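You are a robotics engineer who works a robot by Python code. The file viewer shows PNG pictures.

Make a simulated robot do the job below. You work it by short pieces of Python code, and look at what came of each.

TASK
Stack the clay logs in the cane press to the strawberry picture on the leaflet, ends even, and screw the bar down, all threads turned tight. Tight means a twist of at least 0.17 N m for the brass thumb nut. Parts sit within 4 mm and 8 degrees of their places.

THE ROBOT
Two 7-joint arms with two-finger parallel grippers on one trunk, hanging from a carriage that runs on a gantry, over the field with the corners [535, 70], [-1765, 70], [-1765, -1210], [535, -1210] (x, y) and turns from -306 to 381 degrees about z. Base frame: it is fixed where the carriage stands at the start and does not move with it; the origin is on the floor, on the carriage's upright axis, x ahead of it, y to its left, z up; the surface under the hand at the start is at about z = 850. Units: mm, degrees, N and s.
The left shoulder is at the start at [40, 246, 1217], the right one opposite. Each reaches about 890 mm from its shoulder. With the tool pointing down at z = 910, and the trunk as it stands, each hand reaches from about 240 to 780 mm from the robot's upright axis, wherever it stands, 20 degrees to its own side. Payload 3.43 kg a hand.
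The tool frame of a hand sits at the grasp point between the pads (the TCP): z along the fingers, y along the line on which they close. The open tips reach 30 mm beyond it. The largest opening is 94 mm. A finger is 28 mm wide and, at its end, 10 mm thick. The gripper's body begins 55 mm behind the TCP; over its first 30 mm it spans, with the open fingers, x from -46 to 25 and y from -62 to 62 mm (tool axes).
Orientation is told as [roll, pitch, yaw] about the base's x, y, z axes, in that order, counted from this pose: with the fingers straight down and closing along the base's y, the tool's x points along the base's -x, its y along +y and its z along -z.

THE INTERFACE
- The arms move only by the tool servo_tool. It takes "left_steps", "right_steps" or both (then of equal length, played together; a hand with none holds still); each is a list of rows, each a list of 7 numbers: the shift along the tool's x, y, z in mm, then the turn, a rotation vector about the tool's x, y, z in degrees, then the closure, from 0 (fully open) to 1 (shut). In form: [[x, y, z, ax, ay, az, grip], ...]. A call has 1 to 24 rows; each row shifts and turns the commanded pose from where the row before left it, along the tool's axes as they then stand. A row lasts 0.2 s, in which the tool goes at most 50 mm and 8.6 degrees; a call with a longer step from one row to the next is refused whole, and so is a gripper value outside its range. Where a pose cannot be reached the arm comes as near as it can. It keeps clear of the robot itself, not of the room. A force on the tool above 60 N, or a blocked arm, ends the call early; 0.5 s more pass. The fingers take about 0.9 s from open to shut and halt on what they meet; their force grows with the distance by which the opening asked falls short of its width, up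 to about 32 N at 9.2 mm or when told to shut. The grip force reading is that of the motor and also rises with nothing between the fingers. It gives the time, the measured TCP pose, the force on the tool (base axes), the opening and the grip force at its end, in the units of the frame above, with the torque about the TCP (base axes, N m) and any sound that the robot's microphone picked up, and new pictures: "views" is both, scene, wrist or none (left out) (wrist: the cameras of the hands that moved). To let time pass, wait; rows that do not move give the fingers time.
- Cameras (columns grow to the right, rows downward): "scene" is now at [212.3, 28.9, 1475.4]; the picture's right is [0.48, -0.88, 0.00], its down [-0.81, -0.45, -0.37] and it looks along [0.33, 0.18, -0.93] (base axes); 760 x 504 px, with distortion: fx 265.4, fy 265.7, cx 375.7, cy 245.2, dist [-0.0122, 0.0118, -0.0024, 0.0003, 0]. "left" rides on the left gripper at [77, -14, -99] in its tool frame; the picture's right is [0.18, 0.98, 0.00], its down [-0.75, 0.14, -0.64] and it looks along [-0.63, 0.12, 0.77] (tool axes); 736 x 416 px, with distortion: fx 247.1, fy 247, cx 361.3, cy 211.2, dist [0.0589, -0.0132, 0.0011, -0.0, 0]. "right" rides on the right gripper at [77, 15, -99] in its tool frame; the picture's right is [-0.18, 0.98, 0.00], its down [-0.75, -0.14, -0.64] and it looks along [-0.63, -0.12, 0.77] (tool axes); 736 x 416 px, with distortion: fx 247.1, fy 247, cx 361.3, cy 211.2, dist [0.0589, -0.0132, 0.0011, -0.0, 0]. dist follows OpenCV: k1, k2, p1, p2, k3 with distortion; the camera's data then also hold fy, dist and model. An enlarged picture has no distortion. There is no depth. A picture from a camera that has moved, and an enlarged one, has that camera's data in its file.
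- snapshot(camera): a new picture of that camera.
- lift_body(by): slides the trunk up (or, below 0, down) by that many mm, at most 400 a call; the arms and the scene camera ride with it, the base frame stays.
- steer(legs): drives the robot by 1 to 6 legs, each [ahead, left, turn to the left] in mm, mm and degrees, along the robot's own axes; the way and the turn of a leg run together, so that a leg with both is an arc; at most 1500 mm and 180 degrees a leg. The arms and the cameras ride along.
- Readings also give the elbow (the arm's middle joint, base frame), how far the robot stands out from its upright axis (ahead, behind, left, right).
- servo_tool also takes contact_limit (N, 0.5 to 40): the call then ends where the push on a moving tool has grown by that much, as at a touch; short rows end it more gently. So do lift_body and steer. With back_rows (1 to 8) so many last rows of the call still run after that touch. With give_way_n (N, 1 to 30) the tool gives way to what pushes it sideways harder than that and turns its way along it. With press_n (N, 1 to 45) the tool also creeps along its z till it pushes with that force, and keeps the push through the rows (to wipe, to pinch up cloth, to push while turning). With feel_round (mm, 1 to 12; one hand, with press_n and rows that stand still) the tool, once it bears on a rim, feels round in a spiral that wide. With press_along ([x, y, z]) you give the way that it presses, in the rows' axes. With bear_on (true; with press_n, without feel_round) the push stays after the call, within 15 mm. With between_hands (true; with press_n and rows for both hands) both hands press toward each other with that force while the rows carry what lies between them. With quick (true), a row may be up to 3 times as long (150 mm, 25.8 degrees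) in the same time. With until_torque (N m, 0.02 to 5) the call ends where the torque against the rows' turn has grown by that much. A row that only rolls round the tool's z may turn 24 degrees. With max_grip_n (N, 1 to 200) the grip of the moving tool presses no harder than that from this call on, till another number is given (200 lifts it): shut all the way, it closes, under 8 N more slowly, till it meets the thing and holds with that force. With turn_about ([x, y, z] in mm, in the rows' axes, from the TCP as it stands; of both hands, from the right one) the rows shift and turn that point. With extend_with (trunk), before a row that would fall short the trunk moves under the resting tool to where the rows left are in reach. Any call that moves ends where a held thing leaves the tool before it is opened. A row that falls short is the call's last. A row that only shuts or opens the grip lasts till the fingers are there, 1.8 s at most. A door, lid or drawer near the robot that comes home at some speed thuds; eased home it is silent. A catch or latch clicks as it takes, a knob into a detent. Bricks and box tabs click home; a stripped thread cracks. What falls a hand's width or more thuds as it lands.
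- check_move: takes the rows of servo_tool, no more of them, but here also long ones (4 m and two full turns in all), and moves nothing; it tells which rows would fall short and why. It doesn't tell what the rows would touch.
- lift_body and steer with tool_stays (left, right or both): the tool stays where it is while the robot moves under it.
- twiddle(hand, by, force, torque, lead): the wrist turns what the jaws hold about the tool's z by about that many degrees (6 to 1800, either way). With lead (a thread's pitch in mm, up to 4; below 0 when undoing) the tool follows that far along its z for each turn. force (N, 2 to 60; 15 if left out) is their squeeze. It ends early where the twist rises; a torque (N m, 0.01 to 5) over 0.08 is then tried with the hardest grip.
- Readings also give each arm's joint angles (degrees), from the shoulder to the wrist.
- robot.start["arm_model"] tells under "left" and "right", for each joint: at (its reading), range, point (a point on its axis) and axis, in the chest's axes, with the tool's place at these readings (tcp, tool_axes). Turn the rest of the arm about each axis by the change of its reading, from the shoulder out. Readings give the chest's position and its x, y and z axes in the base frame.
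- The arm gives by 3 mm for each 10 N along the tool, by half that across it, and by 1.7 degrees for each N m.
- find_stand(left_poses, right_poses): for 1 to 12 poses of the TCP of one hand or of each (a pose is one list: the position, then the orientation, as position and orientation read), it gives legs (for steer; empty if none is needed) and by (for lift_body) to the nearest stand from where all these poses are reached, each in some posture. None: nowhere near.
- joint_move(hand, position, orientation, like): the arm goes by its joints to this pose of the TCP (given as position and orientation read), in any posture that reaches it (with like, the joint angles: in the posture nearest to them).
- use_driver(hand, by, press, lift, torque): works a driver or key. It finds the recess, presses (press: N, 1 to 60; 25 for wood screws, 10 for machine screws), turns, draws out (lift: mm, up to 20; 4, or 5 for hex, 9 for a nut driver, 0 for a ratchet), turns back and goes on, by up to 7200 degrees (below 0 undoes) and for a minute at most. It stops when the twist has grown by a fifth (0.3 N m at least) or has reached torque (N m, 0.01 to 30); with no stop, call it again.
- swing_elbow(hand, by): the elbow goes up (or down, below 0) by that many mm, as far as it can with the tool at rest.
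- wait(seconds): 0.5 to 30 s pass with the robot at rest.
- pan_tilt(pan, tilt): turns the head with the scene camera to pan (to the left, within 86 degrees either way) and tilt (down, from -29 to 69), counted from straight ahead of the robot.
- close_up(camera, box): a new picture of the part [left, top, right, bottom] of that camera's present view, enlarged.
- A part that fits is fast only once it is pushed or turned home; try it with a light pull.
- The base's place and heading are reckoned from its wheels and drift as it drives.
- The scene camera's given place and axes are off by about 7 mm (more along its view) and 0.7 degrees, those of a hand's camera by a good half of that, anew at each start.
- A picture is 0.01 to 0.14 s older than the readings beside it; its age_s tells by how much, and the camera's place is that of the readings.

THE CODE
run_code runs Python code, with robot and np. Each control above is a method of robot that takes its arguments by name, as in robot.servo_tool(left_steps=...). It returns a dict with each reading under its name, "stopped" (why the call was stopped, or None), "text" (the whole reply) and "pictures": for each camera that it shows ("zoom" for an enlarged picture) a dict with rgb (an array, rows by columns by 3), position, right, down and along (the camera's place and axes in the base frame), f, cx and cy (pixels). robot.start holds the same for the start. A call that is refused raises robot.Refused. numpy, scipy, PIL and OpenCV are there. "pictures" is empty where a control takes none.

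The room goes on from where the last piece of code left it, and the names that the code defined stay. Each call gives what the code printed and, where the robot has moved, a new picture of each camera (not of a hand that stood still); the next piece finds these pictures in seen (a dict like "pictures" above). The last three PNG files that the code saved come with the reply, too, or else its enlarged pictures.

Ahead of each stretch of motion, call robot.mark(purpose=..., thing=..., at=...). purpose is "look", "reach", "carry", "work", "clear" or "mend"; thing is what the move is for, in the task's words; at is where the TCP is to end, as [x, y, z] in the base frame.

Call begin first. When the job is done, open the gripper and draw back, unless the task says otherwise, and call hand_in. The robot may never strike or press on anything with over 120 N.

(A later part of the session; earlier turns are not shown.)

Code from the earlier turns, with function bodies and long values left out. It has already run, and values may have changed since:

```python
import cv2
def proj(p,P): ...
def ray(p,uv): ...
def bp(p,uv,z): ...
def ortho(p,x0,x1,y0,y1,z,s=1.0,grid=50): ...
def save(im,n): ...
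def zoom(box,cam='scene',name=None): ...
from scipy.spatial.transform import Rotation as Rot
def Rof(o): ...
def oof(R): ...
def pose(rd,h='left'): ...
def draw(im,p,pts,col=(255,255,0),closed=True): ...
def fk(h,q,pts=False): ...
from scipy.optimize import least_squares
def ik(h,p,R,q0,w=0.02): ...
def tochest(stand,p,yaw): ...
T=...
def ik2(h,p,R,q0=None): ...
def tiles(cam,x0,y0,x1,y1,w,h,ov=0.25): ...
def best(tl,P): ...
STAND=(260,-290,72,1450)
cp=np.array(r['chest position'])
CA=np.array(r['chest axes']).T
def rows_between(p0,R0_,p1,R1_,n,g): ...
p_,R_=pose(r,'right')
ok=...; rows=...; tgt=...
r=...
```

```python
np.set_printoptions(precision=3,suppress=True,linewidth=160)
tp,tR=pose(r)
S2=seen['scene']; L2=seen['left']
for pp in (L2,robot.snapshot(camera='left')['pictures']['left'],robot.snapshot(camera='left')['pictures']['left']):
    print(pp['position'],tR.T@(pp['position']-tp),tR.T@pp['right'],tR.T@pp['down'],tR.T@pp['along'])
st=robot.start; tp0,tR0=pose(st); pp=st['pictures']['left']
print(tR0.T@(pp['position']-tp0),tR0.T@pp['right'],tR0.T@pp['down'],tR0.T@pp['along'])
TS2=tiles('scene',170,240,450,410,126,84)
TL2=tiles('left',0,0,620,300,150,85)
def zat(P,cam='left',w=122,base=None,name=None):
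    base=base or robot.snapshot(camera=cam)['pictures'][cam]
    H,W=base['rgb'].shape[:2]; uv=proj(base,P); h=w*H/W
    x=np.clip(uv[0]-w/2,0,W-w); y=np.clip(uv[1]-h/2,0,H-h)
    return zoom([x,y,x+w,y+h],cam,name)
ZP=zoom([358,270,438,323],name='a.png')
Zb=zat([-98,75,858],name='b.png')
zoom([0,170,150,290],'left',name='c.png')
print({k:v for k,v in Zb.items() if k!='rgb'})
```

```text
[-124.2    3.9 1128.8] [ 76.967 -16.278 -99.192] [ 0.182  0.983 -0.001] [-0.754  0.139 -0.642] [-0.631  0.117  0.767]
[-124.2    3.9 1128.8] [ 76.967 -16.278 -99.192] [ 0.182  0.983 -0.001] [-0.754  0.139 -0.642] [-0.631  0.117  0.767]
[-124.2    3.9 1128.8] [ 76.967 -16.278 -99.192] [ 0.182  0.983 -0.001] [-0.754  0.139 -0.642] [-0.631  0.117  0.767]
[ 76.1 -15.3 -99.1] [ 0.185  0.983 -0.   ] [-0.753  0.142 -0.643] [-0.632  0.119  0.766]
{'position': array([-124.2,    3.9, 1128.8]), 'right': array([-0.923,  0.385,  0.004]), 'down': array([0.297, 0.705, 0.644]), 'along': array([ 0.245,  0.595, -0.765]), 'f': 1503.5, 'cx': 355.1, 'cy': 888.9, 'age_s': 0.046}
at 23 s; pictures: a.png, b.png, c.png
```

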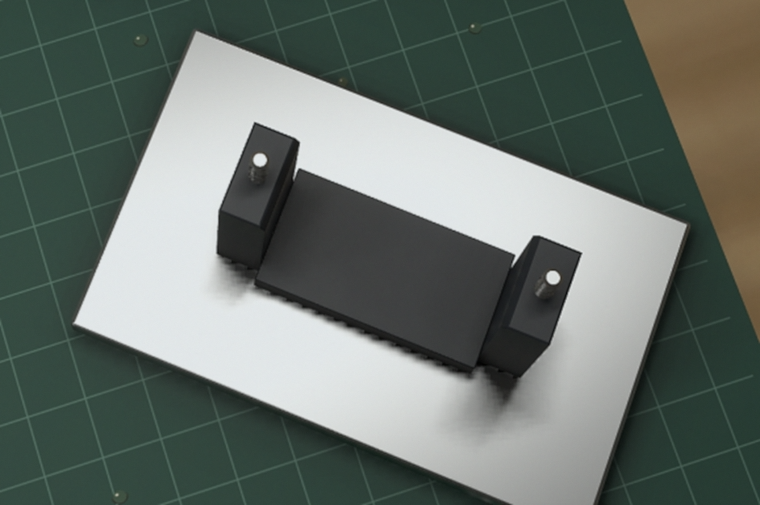

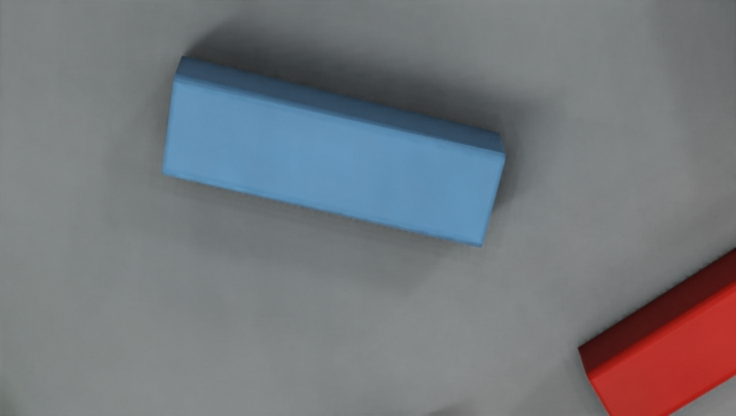

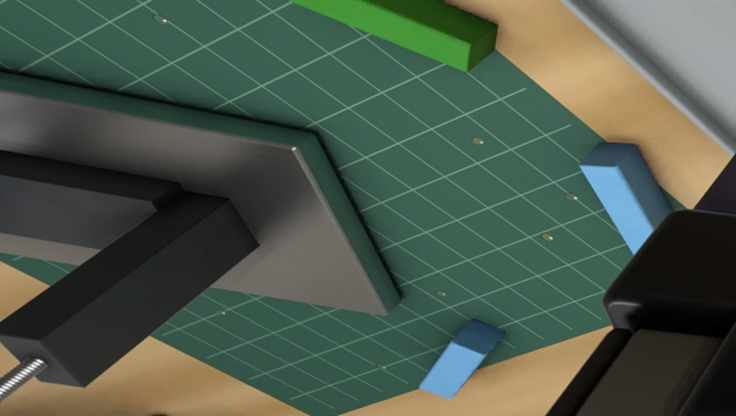

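```python
from scipy.ndimage import map_coordinates, gaussian_filter, gaussian_filter1d
def Rz(a): return Rot.from_euler('z',a,degrees=True).as_matrix()
SG=np.array([[i,j,k] for i in(-1,1) for j in(-1,1) for k in(-1,1)],float)
EDG=[(a,b,[k for k in range(3) if SG[a,k]==SG[b,k]]) for a in range(8) for b in range(a+1,8) if (SG[a]!=SG[b]).sum()==1]
def corners(b): return b[0]+(SG*b[2])@b[1].T
def hits(C,P,b,eps=0.3):
    o=b[1].T@(C-b[0]); d=(P-C)@b[1]; h=np.array(b[2])-eps
    with np.errstate(divide='ignore',invalid='ignore'):
        t1=(-h-o)/d; t2=(h-o)/d
    tn=np.minimum(t1,t2).max(1); tf=np.maximum(t1,t2).min(1)
    return (tn<tf)&(tn<1)&(tf>0)
def vis_edges(C,b,sil=False):
    o=b[1].T@(C-b[0]); out=[]
    for ei,(a,c,ks) in enumerate(EDG):
        n=sum(o[k]*SG[a,k]>b[2][k] for k in ks)
        if n==1 or (n==2 and not sil): out.append((ei,n))
    return out
def fimg(p):
    if 'f32' not in p: p['f32']=cv2.GaussianBlur(p['rgb'].astype(np.float32),(0,0),0.8)
    return p['f32']
def chroma(c): return c/(c.sum(-1,keepdims=True)+20)
def search(p,uv,nrm,rng,mode='rgb'):
    s=np.arange(-rng-3,rng+3.01,0.5); im=fimg(p)
    pts=uv[:,None,:]+s[None,:,None]*nrm[:,None,:]
    tg=np.stack([-nrm[:,1],nrm[:,0]],1)
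    c=0
    for o in(-1.5,0,1.5):
        q=pts+o*tg[:,None,:]
        c=c+np.stack([map_coordinates(im[...,k],[q[...,1],q[...,0]],order=1,mode='nearest') for k in range(3)],-1)/3
    if mode=='chroma':
        m=c-c.mean(-1,keepdims=True); g=np.linalg.norm(gaussian_filter1d(m,1.5,axis=1,order=1),axis=-1)*2
        ch=np.linalg.norm(gaussian_filter1d(chroma(c),1.5,axis=1,order=1),axis=-1)*2
        sc=ch[:,6:-6]; i0=sc.argmax(1)+6
        g=np.linalg.norm(gaussian_filter1d(c,1.5,axis=1,order=1),axis=-1)*2
        w=np.abs(np.arange(len(s))[None]-i0[:,None])<=4
        i=np.where(w,g,0).argmax(1); good=sc.max(1)>0.008
    else:
        g=np.linalg.norm(gaussian_filter1d(c,1.5,axis=1,order=1),axis=-1)*2
        i=g[:,6:-6].argmax(1)+6; good=g[np.arange(len(i)),i]>2.0
    i=np.clip(i,1,len(s)-2); ar=np.arange(len(i)); a,b,d=g[ar,i-1],g[ar,i],g[ar,i+1]
    off=np.clip((a-d)/(2*(a-2*b+d)-1e-9),-1,1)
    return uv+(s[i]+0.5*off)[:,None]*nrm,good&(np.abs(s[i])<rng-0.25)
def measure(p,b,rr,rng,occ=(),sil=False,mode='rgb',step=7,only=None):
    """edge points of box b (rounded by rr) in picture p -> list of (edge, camera-frame rays, is silhouette)"""
    C=p['position']; H,W=p['rgb'].shape[:2]; bi=(b[0],b[1],np.array(b[2])-rr); cs=corners(bi); out=[]
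    for ei,nf in vis_edges(C,bi,sil):
        if only is not None and ei not in only: continue
        a,c,_=EDG[ei]; A,B=cs[a],cs[c]
        if min((A-C)@p['along'],(B-C)@p['along'])<20: continue
        n=np.cross(A-C,B-C); n/=np.linalg.norm(n)
        if n@(b[0]-C)>0: n=-n
        L=np.linalg.norm(np.diff(proj(p,np.array([A,B])),axis=0)); k=int(min(L/step,40))
        if k<2: continue
        t=np.linspace(0,1,k+2)[1:-1]; e=min(0.25,4/L); t=e+t*(1-2*e)
        P=A+t[:,None]*(B-A)+rr*n
        ok=np.ones(len(P),bool)
        for o in occ: ok&=~hits(C,P,o,-0.6)
        uv=proj(p,P); nr=proj(p,P+n*0.5)-uv; dv=proj(p,P+(B-A)*.001)-uv; dv/=np.linalg.norm(dv,axis=1,keepdims=True)
        nr=nr-(nr*dv).sum(1,keepdims=True)*dv; nr/=np.linalg.norm(nr,axis=1,keepdims=True)
        ok&=(uv[:,0]>4)&(uv[:,0]<W-5)&(uv[:,1]>4)&(uv[:,1]<H-5)
        if ok.sum()<1: continue
        q,g=search(p,uv[ok],nr[ok],rng,mode)
        if g.sum()<1: continue
        q=q[g]; d=ray(p,q)@camR(p)
        out.append((ei,d,np.linalg.norm(P[ok][g]-C,axis=1),q))
    return out
def camR(p):
    u,_,vt=np.linalg.svd(np.stack([p['right'],p['down'],p['along']],1)); return u@vt
def resid(ms,C,Rc,b,rr):
    cs=corners((b[0],b[1],np.array(b[2])-rr)); out=[]
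    for ei,d,dist,_ in ms:
        a,c,_k=EDG[ei]; n=np.cross(cs[a]-C,cs[c]-C); n/=np.linalg.norm(n)
        if n@(b[0]-C)>0: n=-n
        out.append((d@(Rc.T@n))*dist-rr)
    return np.concatenate(out) if out else np.zeros(0)
def drawbox(im,p,b,col=(255,255,0)):
    cs=corners(b)
    for ei,_ in vis_edges(p['position'],b): draw(im,p,cs[list(EDG[ei][:2])],col,False)
LW,LL,RR=14.,55.,0.6
def logbox(x,y,z,a,w=None,l=None): return (np.array([x,y,z],float),Rz(a),np.array([(l or LL)/2,(w or LW)/2,(w or LW)/2]))
def blob(p,P,col):
    hsv=cv2.cvtColor(p['rgb'],cv2.COLOR_RGB2HSV).astype(int); h,s,v=hsv[...,0],hsv[...,1],hsv[...,2]
    m={'b':(h>92)&(h<115)&(s>60),'r':((h<6)|(h>170))&(s>165),'y':(h>20)&(h<33)&(s>165),'g':(h>42)&(h<68)&(s>110)}[col]
    m=cv2.morphologyEx(m.astype(np.uint8),cv2.MORPH_OPEN,np.ones((3,3),np.uint8))
    n,lab,stt,cen=cv2.connectedComponentsWithStats(m); uv=proj(p,P)
    c=[(np.linalg.norm(cen[i]-uv),i) for i in range(1,n) if stt[i,4]>300]
    i=min(c)[1]; ys,xs=np.nonzero(lab==i); Q=bp(p,np.c_[xs,ys][::5],P[2])[:,:2]
    mu=Q.mean(0); w,V=np.linalg.eigh(np.cov((Q-mu).T))
    return mu,np.degrees(np.arctan2(V[1,1],V[0,1]))%180
def fitlog(p,x,y,z,a,free=(),occ=(),rngs=(14,7,4),col=None):
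    if col:
        (x,y),a2=blob(p,np.array([x,y,z]),col); a=a+(a2-a+90)%180-90
    v=dict(x=x,y=y,z=z,a=a,w=LW,l=LL); ks=['x','y','a']+list(free)
    for rng in rngs:
        ms=measure(p,logbox(**v),RR,rng,occ,True,'chroma')
        f=lambda t:resid(ms,p['position'],camR(p),logbox(**{**v,**dict(zip(ks,t))}),RR)
        s=least_squares(f,[v[k] for k in ks],loss='soft_l1',f_scale=0.1); v.update(zip(ks,map(float,s.x)))
    return v,ms,float(np.median(np.abs(s.fun)))
LOG={n:[x,y,a] for n,x,y,a in T[:20]}
for n in ['b1','b2','b3','g2','r2','r3','y1','b4']:
    x,y,a=LOG[n]; p=best(TL2,[x,y,859])
    v,ms,e=fitlog(p,x,y,859,a,('w','l'),col=n[0]); print(n,{k:round(t,2) for k,t in v.items()},round(e,3),sum(len(m[1]) for m in ms))
    if n in('b1','g2','y1'):
        im=p['rgb'].copy(); drawbox(im,p,logbox(**v))
        for m in ms:
            for q in m[3]: cv2.circle(im,tuple(np.round(q).astype(int)),1,(255,0,255),-1)
        save(im,n+'.png')
```

```text
b1 {'x': -95.97, 'y': 64.89, 'z': 859, 'a': 145.09, 'w': 14.59, 'l': 54.11} 0.028 98
b2 {'x': 55.42, 'y': -42.0, 'z': 859, 'a': 89.74, 'w': 14.64, 'l': -145.99} 0.081 27
b3 {'x': 145.46, 'y': 8.1, 'z': 859, 'a': 103.26, 'w': 14.88, 'l': 54.2} 0.008 91
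g2 {'x': -3.22, 'y': 69.45, 'z': 859, 'a': 94.13, 'w': 14.69, 'l': 45.96} 0.011 76
r2 {'x': -82.4, 'y': 143.95, 'z': 859, 'a': 89.71, 'w': 13.04, 'l': 55.4} 0.022 71
numpy/_core/fromnumeric.py:3860: RuntimeWarning: Mean of empty slice.
  return _methods._mean(a, axis=axis, dtype=dtype,
numpy/_core/_methods.py:144: RuntimeWarning: invalid value encountered in scalar divide
  ret = ret.dtype.type(ret / rcount)
r3 {'x': -63.88, 'y': 133.78, 'z': 859, 'a': 11.33, 'w': 14.68, 'l': -17.74} nan 0
y1 {'x': -247.35, 'y': 153.16, 'z': 859, 'a': 35.05, 'w': 14.99, 'l': 3.16} 0.037 12
b4 {'x': 134.52, 'y': -46.83, 'z': 859, 'a': 172.53, 'w': 14.43, 'l': 55.31} 0.037 94
at 23 s; pictures: b1.png, g2.png, y1.png
```

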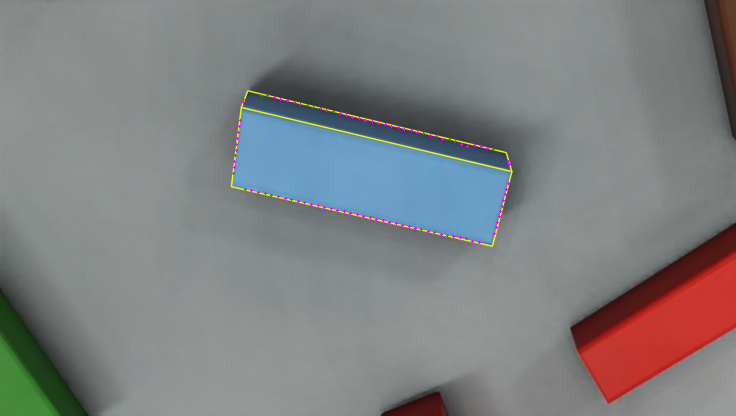

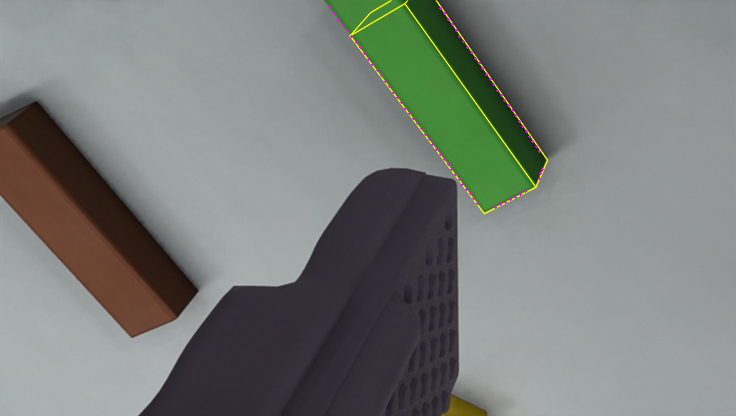

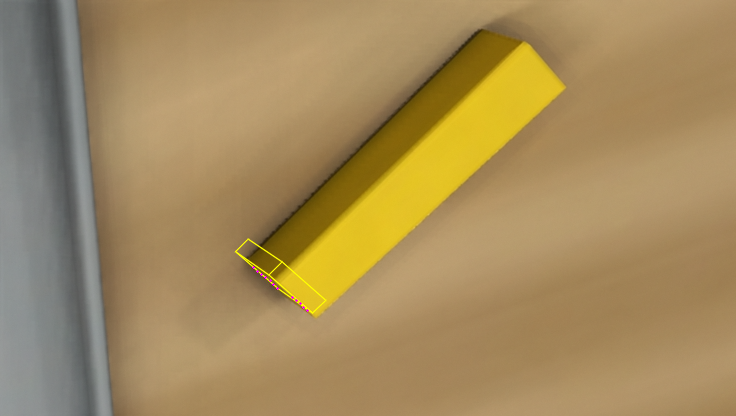

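```python
LW=15.
def fitlog(p,x,y,z,a,free=(),occ=(),rngs=(20,10,5,3),col=None):
    if col:
        (x,y),a2=blob(p,np.array([x,y,z]),col); a=a+(a2-a+90)%180-90
    v=dict(x=x,y=y,z=z,a=a,w=LW,l=LL); v0=dict(v)
    for it,rng in enumerate(rngs):
        ks=['x','y','a']+(list(free) if it>0 else [])
        ms=measure(p,logbox(**v),RR,rng,occ,True,'chroma')
        f=lambda t:np.r_[resid(ms,p['position'],camR(p),logbox(**{**v,**dict(zip(ks,t))}),RR),0.01*(t-np.array([v0[k] for k in ks]))]
        s=least_squares(f,[v[k] for k in ks],loss='soft_l1',f_scale=0.1); v.update(zip(ks,map(float,s.x)))
    return v,ms,float(np.median(np.abs(s.fun)))
def zbox(b,cam='left',base=None,marg=1.5,minw=110,name=None,pts=None):
    base=base or robot.snapshot(camera=cam)['pictures'][cam]
    H,W=base['rgb'].shape[:2]; uv=proj(base,corners(b) if pts is None else np.array(pts,float)); lo,hi=uv.min(0),uv.max(0); c=(lo+hi)/2
    w=min(W,max(minw,(hi[0]-lo[0])*marg,(hi[1]-lo[1])*marg*W/H)); h=w*H/W
    x=np.clip(c[0]-w/2,0,W-w); y=np.clip(c[1]-h/2,0,H-h)
    return zoom([x,y,x+w,y+h],cam,name)
V2={}
for n in ['b1','b2','b3','g2','r2','r3','y1','b4','g3','b8']:
    x,y,a=LOG[n]; y-=9; p=zbox(logbox(x,y,857,a),base=L2); V2[n]=p
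    v,ms,e=fitlog(p,x,y,857,a,('w','z'),col=n[0]); print(n,{k:round(t,2) for k,t in v.items()},round(e,3),sum(len(m[1]) for m in ms))
FA=zoom([235,130,305,200],'left'); FB=zoom([415,160,485,230],'left')
save((255*(FA['rgb']/255.)**0.6).astype(np.uint8),'a.png'); save((255*(FB['rgb']/255.)**0.6).astype(np.uint8),'b.png')
```

```text
b1 {'x': -95.53, 'y': 65.86, 'z': 854.75, 'a': 144.88, 'w': 14.87, 'l': 55.0} 0.021 113
b2 {'x': 58.48, 'y': -13.55, 'z': 854.42, 'a': 89.41, 'w': 15.0, 'l': 55.0} 0.033 101
b3 {'x': 149.63, 'y': 8.19, 'z': 854.84, 'a': 103.26, 'w': 15.09, 'l': 55.0} 0.016 106
g2 {'x': 1.69, 'y': 68.35, 'z': 848.65, 'a': 94.12, 'w': 15.25, 'l': 55.0} 0.014 91
r2 {'x': -82.71, 'y': 143.01, 'z': 860.91, 'a': 89.68, 'w': 13.01, 'l': 55.0} 0.018 86
r3 {'x': -152.11, 'y': 117.96, 'z': 854.8, 'a': 11.34, 'w': 14.94, 'l': 55.0} 0.011 107
y1 {'x': -275.46, 'y': 146.86, 'z': 847.77, 'a': 34.23, 'w': 15.07, 'l': 55.0} 0.026 102
b4 {'x': 133.89, 'y': -46.73, 'z': 859.65, 'a': 172.47, 'w': 14.57, 'l': 55.0} 0.028 134
g3 {'x': 245.9, 'y': 33.81, 'z': 851.3, 'a': 121.89, 'w': 14.96, 'l': 55.0} 0.028 112
b8 {'x': 407.08, 'y': 180.15, 'z': 857.75, 'a': 20.11, 'w': 14.4, 'l': 55.0} 0.068 60
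at 23 s; pictures: a.png, b.png
```

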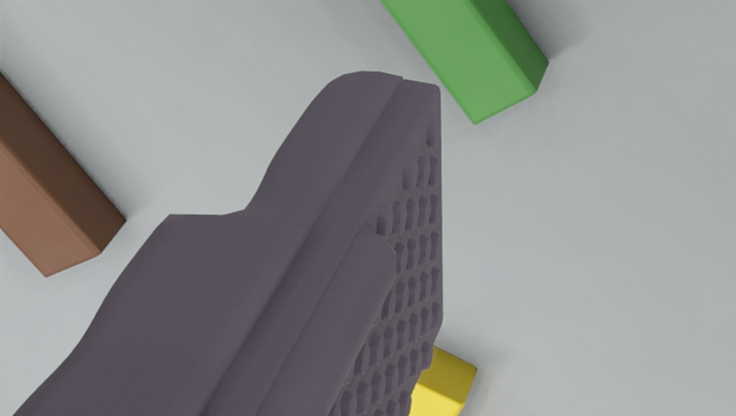

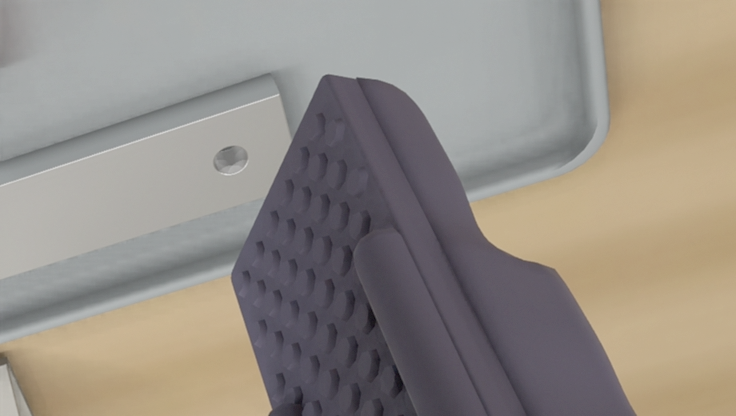

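```python
def overlay(p,v,ms,name=None,gam=1):
    im=p['rgb'].copy() if gam==1 else (255*(p['rgb']/255.)**gam).astype(np.uint8)
    if v is not None: drawbox(im,p,logbox(**v))
    for m in ms:
        for q in m[3]: cv2.circle(im,tuple(int(t) for t in np.round(q)),1,(255,0,255),-1)
    if name: save(im,name)
    return im
for n in ['g2','r2','b4']:
    x,y,a=LOG[n]; y-=9; p=V2[n]
    v,ms,e=fitlog(p,x,y,857,a,('w','z'),col=n[0]); overlay(p,v,ms,n+'.png')
for n in V2:
    x,y,a=LOG[n]; y-=9; p=V2[n]
    v,ms,e=fitlog(p,x,y,855,a,('w','l'),col=n[0]); print(n,{k:round(t,2) for k,t in v.items()},round(e,3),[len(m[1]) for m in ms])
```

```text
b1 {'x': -95.55, 'y': 65.81, 'z': 855, 'a': 144.88, 'w': 14.86, 'l': 54.95} 0.021 [14, 40, 3, 40, 13, 3]
b2 {'x': 58.09, 'y': -13.51, 'z': 855, 'a': 89.41, 'w': 14.97, 'l': 54.88} 0.033 [7, 40, 5, 39, 6, 4]
b3 {'x': 149.47, 'y': 8.19, 'z': 855, 'a': 103.28, 'w': 15.08, 'l': 54.97} 0.005 [7, 40, 7, 40, 6, 6]
g2 {'x': -1.16, 'y': 66.89, 'z': 855, 'a': 94.12, 'w': 14.91, 'l': 53.75} 0.014 [2, 7, 36, 36, 7, 3]
r2 {'x': -81.8, 'y': 146.07, 'z': 855, 'a': 89.68, 'w': 13.29, 'l': 56.2} 0.018 [3, 8, 34, 32, 7, 2]
r3 {'x': -152.09, 'y': 117.87, 'z': 855, 'a': 11.34, 'w': 14.92, 'l': 54.96} 0.011 [4, 40, 10, 40, 4, 9]
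y1 {'x': -271.57, 'y': 143.18, 'z': 855, 'a': 34.23, 'w': 14.69, 'l': 53.58} 0.023 [5, 40, 7, 40, 6, 4]
b4 {'x': 138.34, 'y': -47.6, 'z': 855, 'a': 172.46, 'w': 14.82, 'l': 55.94} 0.027 [10, 40, 18, 40, 17, 10]
g3 {'x': 240.96, 'y': 33.41, 'z': 855, 'a': 121.89, 'w': 14.77, 'l': 54.27} 0.027 [7, 40, 10, 40, 9, 6]
b8 {'x': 412.44, 'y': 181.93, 'z': 855, 'a': 20.09, 'w': 14.54, 'l': 55.57} 0.078 [8, 7, 15, 15, 8, 7]
at 23 s; pictures: g2.png, r2.png, b4.png
```

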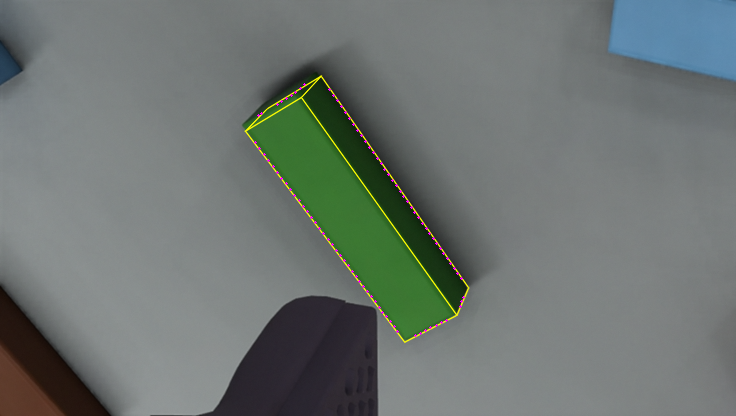

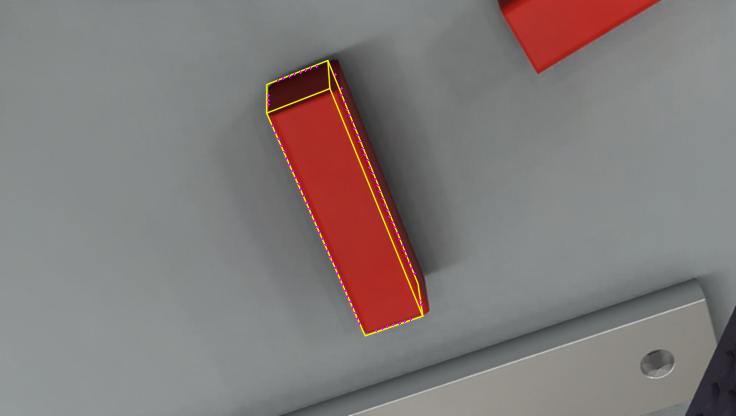

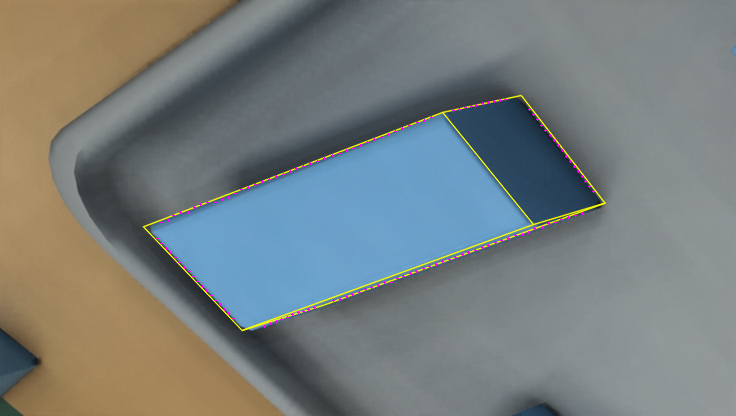

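```python
def hueness(c,col):
    R,G,B=c[...,0],c[...,1],c[...,2]; s=R+G+B+9
    if col=='b': return np.clip((B-R)/s,0.02,0.15)/0.15
    if col=='r': return np.clip((R-G)/s,0.13,0.36)/0.25
    if col=='g': return np.clip((G-np.maximum(R,B))/s,0.03,0.18)/0.17
    if col=='y': return np.clip((G-B)/s,0.16,0.33)/0.17
def search(p,uv,nrm,rng,mode='rgb'):
    s=np.arange(-rng-3,rng+3.01,0.5); im=fimg(p)
    pts=uv[:,None,:]+s[None,:,None]*nrm[:,None,:]
    tg=np.stack([-nrm[:,1],nrm[:,0]],1); c=0
    for o in(-1.5,0,1.5):
        q=pts+o*tg[:,None,:]
        c=c+np.stack([map_coordinates(im[...,k],[q[...,1],q[...,0]],order=1,mode='nearest') for k in range(3)],-1)/3
    g=np.linalg.norm(gaussian_filter1d(c,1.5,axis=1,order=1),axis=-1)*2
    if mode in 'bryg':
        ch=-gaussian_filter1d(hueness(c,mode),2,axis=1,order=1)*2
        sc=ch[:,6:-6]; i0=sc.argmax(1)+6
        w=np.abs(np.arange(len(s))[None]-i0[:,None])<=4
        i=np.where(w,g,0).argmax(1); good=sc.max(1)>0.05
    else:
        i=g[:,6:-6].argmax(1)+6; good=g[np.arange(len(i)),i]>2.0
    i=np.clip(i,1,len(s)-2); ar=np.arange(len(i)); a,b,d=g[ar,i-1],g[ar,i],g[ar,i+1]
    off=np.clip((a-d)/(2*(a-2*b+d)-1e-9),-1,1)
    return uv+(s[i]+0.5*off)[:,None]*nrm,good&(np.abs(s[i])<rng-0.25)
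def fitlog(p,x,y,z,a,col,free=(),occ=(),rngs=(24,16,10,6,4),useblob=True):
    if useblob:
        (x,y),a2=blob(p,np.array([x,y,z]),col); a=a+(a2-a+90)%180-90
    v=dict(x=x,y=y,z=z,a=a,w=LW,l=LL); v0=dict(v)
    for it,rng in enumerate(rngs):
        ks=['x','y','a']+(list(free) if it>1 else [])
        ms=measure(p,logbox(**v),RR,rng,occ,True,col)
        f=lambda t:np.r_[resid(ms,p['position'],camR(p),logbox(**{**v,**dict(zip(ks,t))}),RR),0.01*(t-np.array([v0[k] for k in ks]))]
        s=least_squares(f,[v[k] for k in ks],loss='soft_l1',f_scale=0.5 if it<2 else 0.15); v.update(zip(ks,map(float,s.x)))
    return v,ms,float(np.median(np.abs(s.fun)))
for n in V2:
    x,y,a=LOG[n]; y-=9; p=V2[n]
    v,ms,e=fitlog(p,x,y,855,a,n[0],('w','l')); print(n,{k:round(t,2) for k,t in v.items()},round(e,3),[len(m[1]) for m in ms])
    if n in('g2','r2','b4'): overlay(p,v,ms,n+'.png')
```

```text
b1 {'x': -95.55, 'y': 65.81, 'z': 855, 'a': 144.88, 'w': 14.86, 'l': 54.96} 0.021 [14, 40, 3, 40, 13, 3]
b2 {'x': 58.07, 'y': -13.51, 'z': 855, 'a': 89.34, 'w': 15.0, 'l': 54.88} 0.044 [7, 40, 5, 39, 6, 4]
b3 {'x': 149.45, 'y': 8.19, 'z': 855, 'a': 103.26, 'w': 15.1, 'l': 54.97} 0.014 [7, 40, 7, 40, 6, 6]
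g2 {'x': -1.12, 'y': 66.27, 'z': 855, 'a': 94.11, 'w': 14.91, 'l': 55.01} 0.014 [4, 8, 37, 37, 7, 3]
r2 {'x': -82.85, 'y': 145.96, 'z': 855, 'a': 89.67, 'w': 15.1, 'l': 55.29} 0.009 [4, 9, 33, 33, 9, 4]
r3 {'x': -152.09, 'y': 117.87, 'z': 855, 'a': 11.34, 'w': 14.92, 'l': 54.96} 0.011 [4, 40, 10, 40, 4, 9]
y1 {'x': -271.6, 'y': 143.17, 'z': 855, 'a': 34.24, 'w': 14.69, 'l': 53.53} 0.025 [5, 40, 7, 40, 6, 4]
b4 {'x': 138.34, 'y': -47.55, 'z': 855, 'a': 172.44, 'w': 14.94, 'l': 55.82} 0.029 [11, 40, 18, 40, 18, 10]
g3 {'x': 240.97, 'y': 33.41, 'z': 855, 'a': 121.83, 'w': 14.78, 'l': 54.26} 0.038 [7, 40, 10, 40, 9, 6]
b8 {'x': 412.38, 'y': 181.89, 'z': 855, 'a': 20.04, 'w': 14.57, 'l': 55.63} 0.072 [8, 8, 15, 15, 8, 7]
at 23 s; pictures: g2.png, r2.png, b4.png
```

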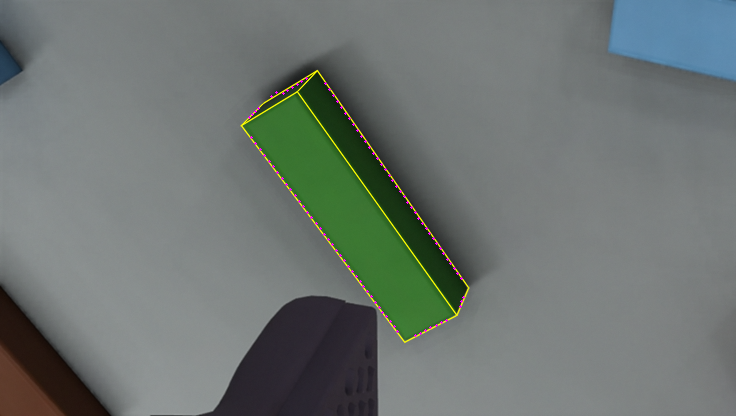

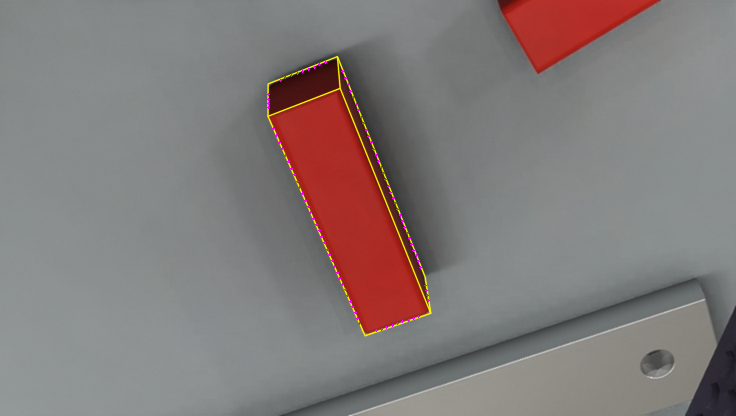

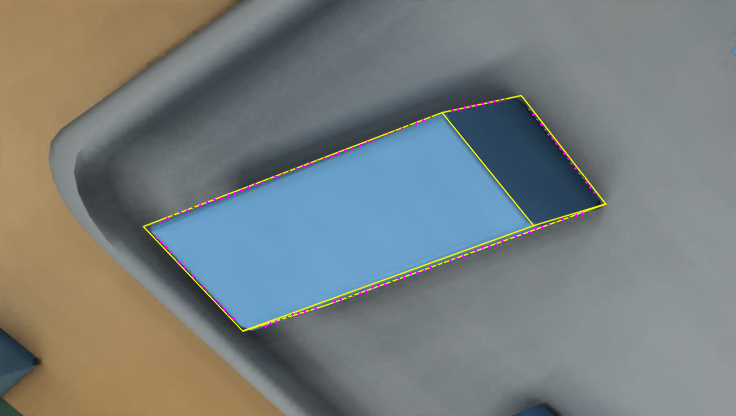

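```python
CM=np.array([77.,-15.,-98.9]); 
CRm=camR(dict(right=np.array([0.184,0.983,0]),down=np.array([-0.7537,0.1409,-0.6419]),along=np.array([-0.631,0.118,0.7667])))
def camray(p,uv): return ray(p,uv)@camR(p)
for p,pts,s in ((FA,[(440,86),(442,325),(403,77)],-1),(FB,[(327,71),(231,277),(356,78)],1)):
    d=camray(p,pts)@CRm.T
    print('on y plane',CM+d*((s*47-CM[1])/d[:,1])[:,None])
    print('on z=30',CM+d*((30-CM[2])/d[:,2])[:,None])
# rough press
for nm,uv,z in [('plate',[(196,31),(690,225),(73,324)],860),('bed',[(300,168),(514,254),(473,369),(256,283)],870),('A',[(254,123),(297,139),(262,225),(219,209)],930),('B',[(538,236),(581,253),(550,342),(506,326)],930),('stud',[(260,160),(553,278)],950)]:
    P=bp(ZP,uv,z); print(nm,P[:,:2].round(1).tolist(),np.linalg.norm(np.diff(P,axis=0),axis=1))
print(ZP['position'])
zbox(None,base=L2,pts=[[-150,200,855],[-20,230,855]],marg=1.3,name='a.png'); 
zoom([0,180,70,300],'left',name='b.png')
```

```text
on y plane [[  9.379 -47.     31.419]
 [-17.354 -47.     30.558]
 [ 16.099 -47.     18.953]]
on z=30 [[ 10.115 -46.652  30.   ]
 [-16.948 -46.862  30.   ]
 [ 10.39  -50.     30.   ]]
on y plane [[  9.94   47.     30.053]
 [-17.505  47.     30.461]
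 [ 13.012  47.     23.725]]
on z=30 [[  9.968  46.974  30.   ]
 [-17.168  46.779  30.   ]
 [  9.738  50.173  30.   ]]
plate [[414.8, 149.4], [552.7, 32.8], [343.9, 66.0]] [180.601 211.436]
bed [[432.2, 90.3], [490.5, 40.7], [464.2, 9.6], [405.6, 58.3]] [76.584 40.759 76.2  ]
A [[415.8, 96.3], [427.0, 87.2], [407.7, 64.9], [396.6, 73.8]] [14.44  29.533 14.256]
B [[488.1, 35.0], [498.9, 26.0], [479.8, 3.5], [468.8, 12.2]] [14.065 29.428 14.073]
stud [[411.6, 80.3], [483.8, 18.9]] [94.763]
[ 329.8  -79.5 1709.1]
at 23 s; pictures: a.png, b.png
```

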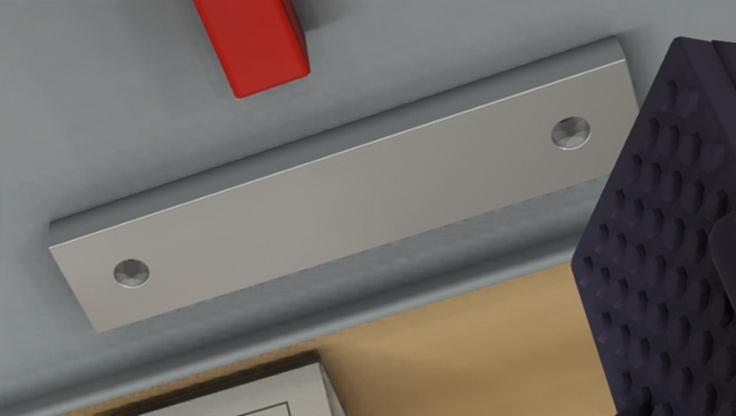

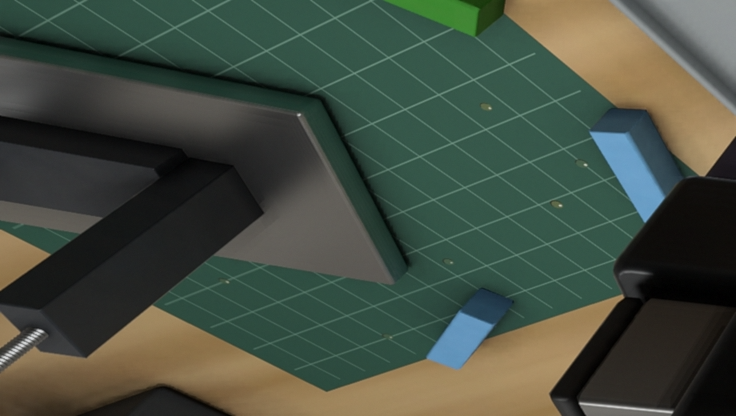

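```python
CM0=CM.copy(); CRm0=CRm.copy(); CM=CM0+[3.5,0,0]
HIST=[]
def toolpose_from_pic(p):
    R=camR(p)@CRm0.T; return p['position']-R@CM0,R
class St: pass
G=St(); G.r=r; G.p,G.R=pose(r); G.g=0.
def est():
    pc=robot.snapshot(camera='left')['pictures']['left']; G.base=pc
    p1,R1_=toolpose_from_pic(pc); p2,R2=pose(G.r)
    G.ep=(p1+p2)/2; G.eR=Rot.from_matrix([R1_,R2]).mean().as_matrix(); G.p1,G.p2=p1,p2
    return G.ep,G.eR
def fixcam(p,tp=None,tR=None):
    q={k:v for k,v in p.items()}
    tp=G.ep if tp is None else tp; tR=G.eR if tR is None else tR
    Rc=tR@CRm; q['position']=tp+tR@CM; q['right'],q['down'],q['along']=Rc[:,0],Rc[:,1],Rc[:,2]
    return q
def clos(gap): return float(np.clip(1-gap/94.,0,1))
def torows(Ps,Rs,gs,p0=None,R0_=None):
    pp=G.p if p0 is None else p0; RR_=G.R if R0_ is None else R0_; rows=[]
    for p,R,g in zip(Ps,Rs,gs):
        rows.append([float(x) for x in np.r_[RR_.T@(p-pp),np.degrees(Rot.from_matrix(RR_.T@R).as_rotvec()),g]]); pp,RR_=p,R
    return rows
def yawof(R): return float(np.degrees(np.arctan2(-R[1,0],-R[0,0])))
def run(Ps,Rs,gs,check=True,quiet=False,**kw):
    rows=torows(Ps,Rs,gs)
    if check:
        t=robot.check_move(left_steps=rows)['text']
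        if 'short' in t: raise RuntimeError(t)
    rd=robot.servo_tool(left_steps=rows,**kw); G.r=rd
    if rd['stopped']:
        print('STOPPED:',rd['stopped']); G.p,G.R=pose(rd)
    else: G.p,G.R=np.array(Ps[-1],float),Rs[-1]
    G.g=gs[-1]; est(); HIST.append((G.p.copy(),G.R.copy(),G.p1,G.p2,G.eR,rd['left_joint angles']))
    if not quiet: rep()
    return rd
def rep():
    rd=G.r
    print('t',rd['clock'],'cmd',G.p.round(1),'read-cmd',(G.p2-G.p).round(1),'pic-cmd',(G.p1-G.p).round(1),'rot',np.degrees(Rot.from_matrix(G.eR@G.R.T).as_rotvec()).round(2),'F',rd['left_ft_force'],'gap',rd['left_finger_gap'],rd['left_finger_force'],'q',rd['left_joint angles'],'chest',rd['chest position'][2])
    for k in rd:
        if 'sound' in k or 'heard' in k: print(k,rd[k])
def line(p1,yaw,n,g,ease=True):
    R1_=Rof([0,0,yaw]) if np.isscalar(yaw) else yaw; rv=Rot.from_matrix(G.R.T@R1_).as_rotvec()
    t=np.arange(1,n+1)/n
    if ease and n>2: t=0.5*t+0.5*(3*t**2-2*t**3)
    return [G.p+(np.array(p1,float)-G.p)*s for s in t],[G.R@Rot.from_rotvec(rv*s).as_matrix() for s in t],[g]*n
est(); G.p,G.R=G.ep.copy(),G.eR.copy()
VIEWS=[dict(tp=G.ep,tR=G.eR,pics=dict(V2))]
x,y,a=LOG['b1']; v,ms,e=fitlog(fixcam(V2['b1']),x,y-9,856,a,'b'); print(v)
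XO=9.
def grasp_pose(v,yaw,xo=XO,yo=0,tip=4.):
    R=Rof([0,0,yaw]); return np.array([v['x'],v['y'],v['z']-LW/2+tip+30])-R[:,0]*xo-R[:,1]*yo
yaw=v['a']-90; gp=grasp_pose(v,yaw)
robot.mark(purpose="reach",thing="blue clay log",at=[float(t) for t in gp])
run(*line(gp+[0,0,40],yaw,5,clos(68)))
```

```text
{'x': -98.11670469402601, 'y': 62.95296415909875, 'z': 856, 'a': 145.02800601513414, 'w': 15.0, 'l': 55.0}
t 25.0 cmd [-93.   70.3 922.5] read-cmd [-2.1 -1.9  1.1] pic-cmd [-1.6 -1.4 -0.8] rot [-0.05  0.21 -0.24] F [-0.2, 0.0, 0.0] gap 67.9 0.0 q [-16.7, -9.1, 34.8, 112.5, 30.8, -94.1, -83.5] chest 1450.8
at 25 s; pictures: scene, left
```

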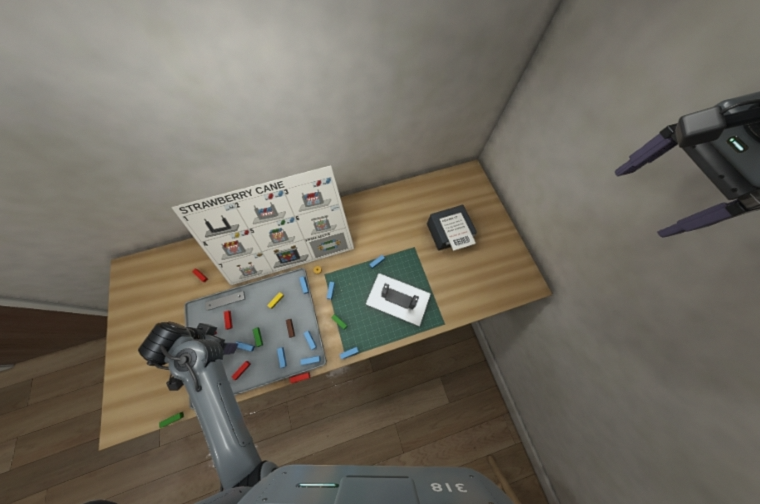

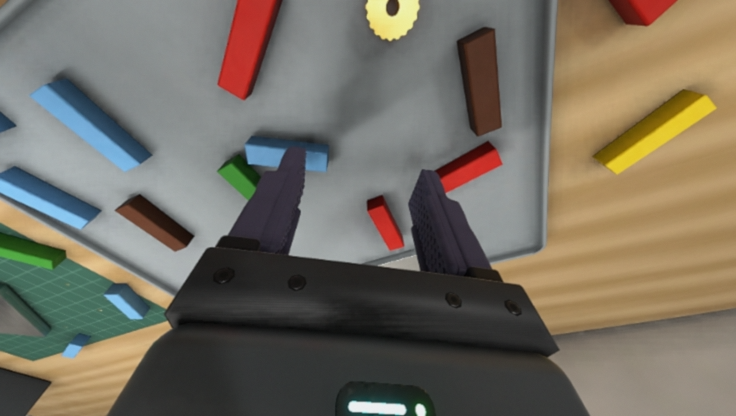

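```python
print(G.r['text'])
base=fixcam(G.base)
V3={}
P=bp(base,[287,153],860); print(P)
def fingers(gap=None):
    gap=G.r['left_finger_gap'] if gap is None else gap
    o=[]
    for s in(-1,1):
        o.append((G.ep+G.eR@[0,s*(gap/2+5),-12],G.eR,np.array([14.2,5.2,42.])))
        o.append((G.ep+G.eR@[0,s*(gap/2+7),-28],G.eR,np.array([15,9.,30.])))
    o.append((G.ep+G.eR@[-10,0,-72],G.eR,np.array([36,66.,20.])))
    return o
def look(n,xyza=None,free=(),name=None,useblob=False,occ=(),rngs=(24,16,10,6,4),marg=1.5):
    x,y,z,a=xyza; b=logbox(x,y,z,a)
    raw=zbox(b,base=fixcam(G.base),marg=marg); p=fixcam(raw)
    v,ms,e=fitlog(p,x,y,z,a,n[0],free,list(fingers())+list(occ),useblob=useblob,rngs=rngs)
    if name: overlay(p,v,ms,name)
    print(n,{k:round(t,2) for k,t in v.items()},round(e,3),[len(m[1]) for m in ms])
    return v,ms,raw
v,ms,V3['b1']=look('b1',(P[0],P[1],856,140),free=('z',),name='a.png',useblob=True)
for n,x,y,z,a in [('b2',56,-16,856,89.4),('b3',147,5,856,103),('r2',-85,143,856,90),('y1',-277,144,849,34),('r3',-154,115,856,11),('g3',243,31,852,122)]:
    v_,ms,V3[n]=look(n,(x,y,z,a),free=('z',))
zoom([170,290,330,400],name='b.png')
```

```text
clock: 25.0
left_position: [-95.1, 68.4, 923.6]
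left_orientation: [0.1, 0.2, 54.8]
left_ft_force: [-0.2, 0.0, 0.0]
left_moment: [-0.01, -0.03, 0.02]
left_finger_gap: 67.9
left_finger_force: 0.0
left_joint angles: [-16.7, -9.1, 34.8, 112.5, 30.8, -94.1, -83.5]
left_elbow: [52.5, -254.4, 1120.1]
right_position: [764.3, -4.5, 1390.5]
right_orientation: [0.0, 0.2, -3.3]
right_ft_force: [-0.2, -0.2, 0.7]
right_moment: [0.01, 0.01, -0.04]
right_finger_gap: 94.1
right_finger_force: 0.0
right_joint angles: [158.4, 49.5, -147.5, 107.5, -81.8, 36.8, -155.5]
right_elbow: [774.1, -300.7, 1658.0]
left joints allow a turn about the tool's z of: [60.0, -280.0]
trunk travel left (down, up): [-764.0, 17.0]
robot x, y, heading: [259.2, -287.8, 71.8]
stands out: [491.0, 105.0, 502.0, 578.0]
chest position: [260.3, -289.2, 1450.8]
chest axes: [[0.3105, 0.9506, 0.0], [-0.9506, 0.3105, 0.0], [0.0001, 0.0, 1.0]]
head pan, tilt: [0.0, 67.9]
[-47.568  46.337 860.   ]
b1 {'x': -46.75, 'y': 49.0, 'z': 856.38, 'a': 148.41, 'w': 15.0, 'l': 55.0} 0.08 [14, 20, 8, 40, 7, 13]
b2 {'x': 54.36, 'y': -16.22, 'z': 856.72, 'a': 89.64, 'w': 15.0, 'l': 55.0} 0.102 [7, 40, 9, 31, 6, 6]
b3 {'x': 145.54, 'y': 5.3, 'z': 856.87, 'a': 103.22, 'w': 15.0, 'l': 55.0} 0.117 [39, 13, 40, 10, 5]
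r2 {'x': -86.02, 'y': 142.46, 'z': 857.07, 'a': 89.66, 'w': 15.0, 'l': 55.0} 0.05 [7, 10, 31, 31, 10, 7]
y1 {'x': -277.4, 'y': 143.62, 'z': 850.73, 'a': 34.12, 'w': 15.0, 'l': 55.0} 0.06 [10, 40, 6, 40, 5, 7]
r3 {'x': -155.26, 'y': 115.77, 'z': 855.32, 'a': 11.2, 'w': 15.0, 'l': 55.0} 0.015 [7, 29, 10, 29]
g3 {'x': 243.92, 'y': 30.95, 'z': 851.64, 'a': 122.3, 'w': 15.0, 'l': 55.0} 0.04 [30, 38, 11, 5]
at 25 s; pictures: a.png, b.png
```

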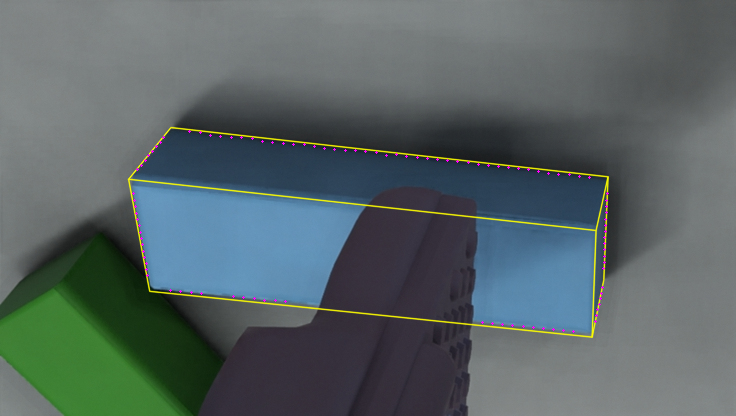

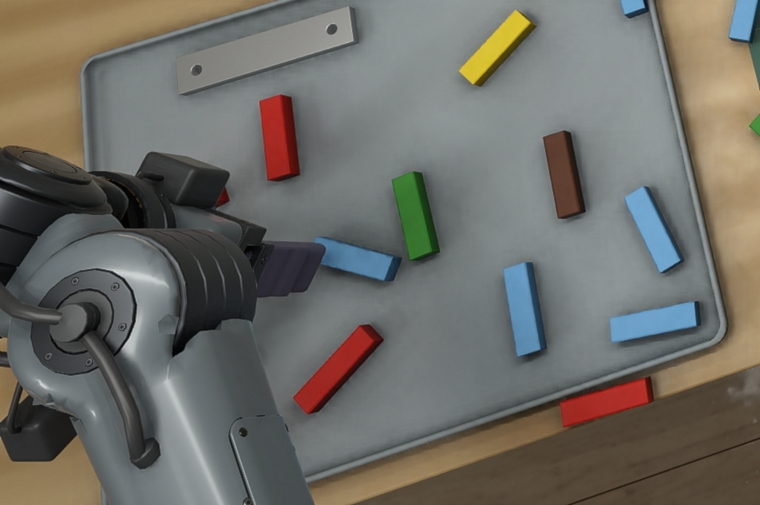

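```python
FING=[(camray(FA,[(440,86),(442,325)]),-47),(camray(FB,[(327,71),(231,277)]),47)]
# observations: (view index, log key, measurements)
BAV=[dict(tp=VIEWS[0]['tp'],tR=VIEWS[0]['tR']),dict(tp=G.ep.copy(),tR=G.eR.copy())]
OBS=[]; LP={}
SURF=dict(b1='t',b1o='t',b2='t',b3='t',b4='t',b5='t',g2='t',r2='t',r3='t',r5='t',r6='t',y2='t',y1='w',r1='w',r4='w',g1='w',r7='w',g3='m',b8='m',b7='m',b6='m')
ZS=dict(t=856.5,w=850.,m=852.)
ini={n:[x-3,y-11,a] for n,(x,y,a) in LOG.items()}; ini['b1o']=[-98,63,145]; ini['b1']=[-46.7,49,148.4]; ini['b8']=[416,182,20]
for vi,pics in ((0,{('b1o' if k=='b1' else k):p for k,p in V2.items() if k not in('b8','b4')}),(1,V3)):
    for n,raw in pics.items():
        p=fixcam(raw,BAV[vi]['tp'],BAV[vi]['tR']); x,y,a=ini[n]
        v,ms,e=fitlog(p,x,y,ZS[SURF[n]],a,n[0],('z','w'),fingers() if vi==1 else (),useblob=(vi==0))
        OBS.append((vi,n,ms)); LP[n]=[v['x'],v['y'],v['a']]
def BA(verbose=True,fixl=None):
    names=sorted({o[1] for o in OBS}); nv=len(BAV)
    x0=np.r_[np.zeros(6),LW,LL,RR,ZS['t'],ZS['w'],ZS['m'],13.6,np.zeros(6*nv),np.concatenate([LP[n] for n in names])]
    def f(x):
        cm=CM0+x[:3]; cr=Rot.from_rotvec(np.radians(x[3:6])).as_matrix()@CRm0; w,l,rr=x[6:9]; zs=dict(zip('twm',x[9:12])); hx=x[12]
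        out=[x[:3]/4,x[3:6]/0.5,[(rr-0.6)/0.3]]
        if fixl: out.append([(l-fixl)/0.02])
        for d,yy in FING:
            for k,sx in((0,1),(1,-1)):
                e=np.array([sx*hx,yy*46.85/47,30])-cm; dd=cr@d[k]; out.append((e-dd*(e@dd))/0.3)
        cams=[]
        for i,vw in enumerate(BAV):
            e=x[13+6*i:19+6*i]; out+=[e[:3]/0.5,e[3:]/0.08]
            R=Rot.from_rotvec(np.radians(e[3:])).as_matrix()@vw['tR']; cams.append((vw['tp']+e[:3]+R@cm,R@cr))
        for vi,n,ms in OBS:
            j=13+6*nv+3*names.index(n); b=logbox(x[j],x[j+1],zs[SURF[n]],x[j+2],w,l)
            e=resid(ms,*cams[vi],b,rr)/0.15; out.append(np.sign(e)*np.sqrt(2*(np.sqrt(1+e*e)-1))*0.4)
        return np.concatenate(out)
    s=least_squares(f,x0); x=s.x; sd=np.sqrt(np.diag(np.linalg.inv(s.jac.T@s.jac)))
    print('mount',x[:6],'+-',sd[:6]); print('w l rr',x[6:9],sd[6:9],'z',x[9:12],sd[9:12],'hx',x[12],'cost',s.cost)
    print('views',x[13:13+6*nv].reshape(-1,6))
    return x,names
x,names=BA()
```

```text
mount [ 2.606 -0.496 -0.565 -0.08   0.388 -0.163] +- [0.432 0.415 0.483 0.081 0.136 0.192]
w l rr [14.733 54.234  0.379] [0.126 0.361 0.157] z [858.117 853.391 852.66 ] [1.556 1.587 1.638] hx 13.50755988621378 cost 40.18657004396492
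views [[-0.004  0.219 -0.016 -0.018  0.034 -0.061]
 [ 0.004 -0.219  0.017  0.011 -0.027  0.061]]
at 25 s; pictures: none, as the robot has not moved
```

```python
def adopt(x):
    global CM,CRm,LW,LL,RR
    CM=CM0+x[:3]; CRm=Rot.from_rotvec(np.radians(x[3:6])).as_matrix()@CRm0; LW,LL,RR=map(float,x[6:9]); ZS.update(zip('twm',map(float,x[9:12])))
adopt(x)
v,ms,_=look('b1',(-46.7,49,ZS['t'],148.4))
yaw=v['a']-90; gp=grasp_pose(v,yaw,xo=-9.5)
robot.mark(purpose="reach",thing="blue clay log",at=[float(t) for t in gp])
off=G.ep-G.p
run(*line(gp-off+[0,0,24],yaw+0.2,4,clos(64)))
v,ms,raw=look('b1',(v['x'],v['y'],ZS['t'],v['a']),name='a.png')
print('in tool',G.eR.T@(np.array([v['x'],v['y'],v['z']])-G.ep),v['a']-90-yawof(G.eR))
```

```text
b1 {'x': -47.74, 'y': 48.3, 'z': 858.12, 'a': 148.57, 'w': 14.73, 'l': 54.23} 0.077 [15, 15, 9, 40, 7, 14]
t 26.6 cmd [-50.8  41.8 908.6] read-cmd [-1.3 -0.3 -0.3] pic-cmd [-2.4 -1.1  0.2] rot [ 0.01  0.14 -0.22] F [0.3, 0.2, -0.1] gap 64.1 0.1 q [-22.3, -12.1, 26.9, 115.1, 38.6, -89.6, -81.2] chest 1451.0
b1 {'x': -47.94, 'y': 48.73, 'z': 858.12, 'a': 148.69, 'w': 14.73, 'l': 54.23} 0.158 [15, 40, 8, 40, 14, 8]
in tool [-9.007 -0.17  50.431] 0.14086686331386034
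at 27 s; pictures: scene, left, a.png
```

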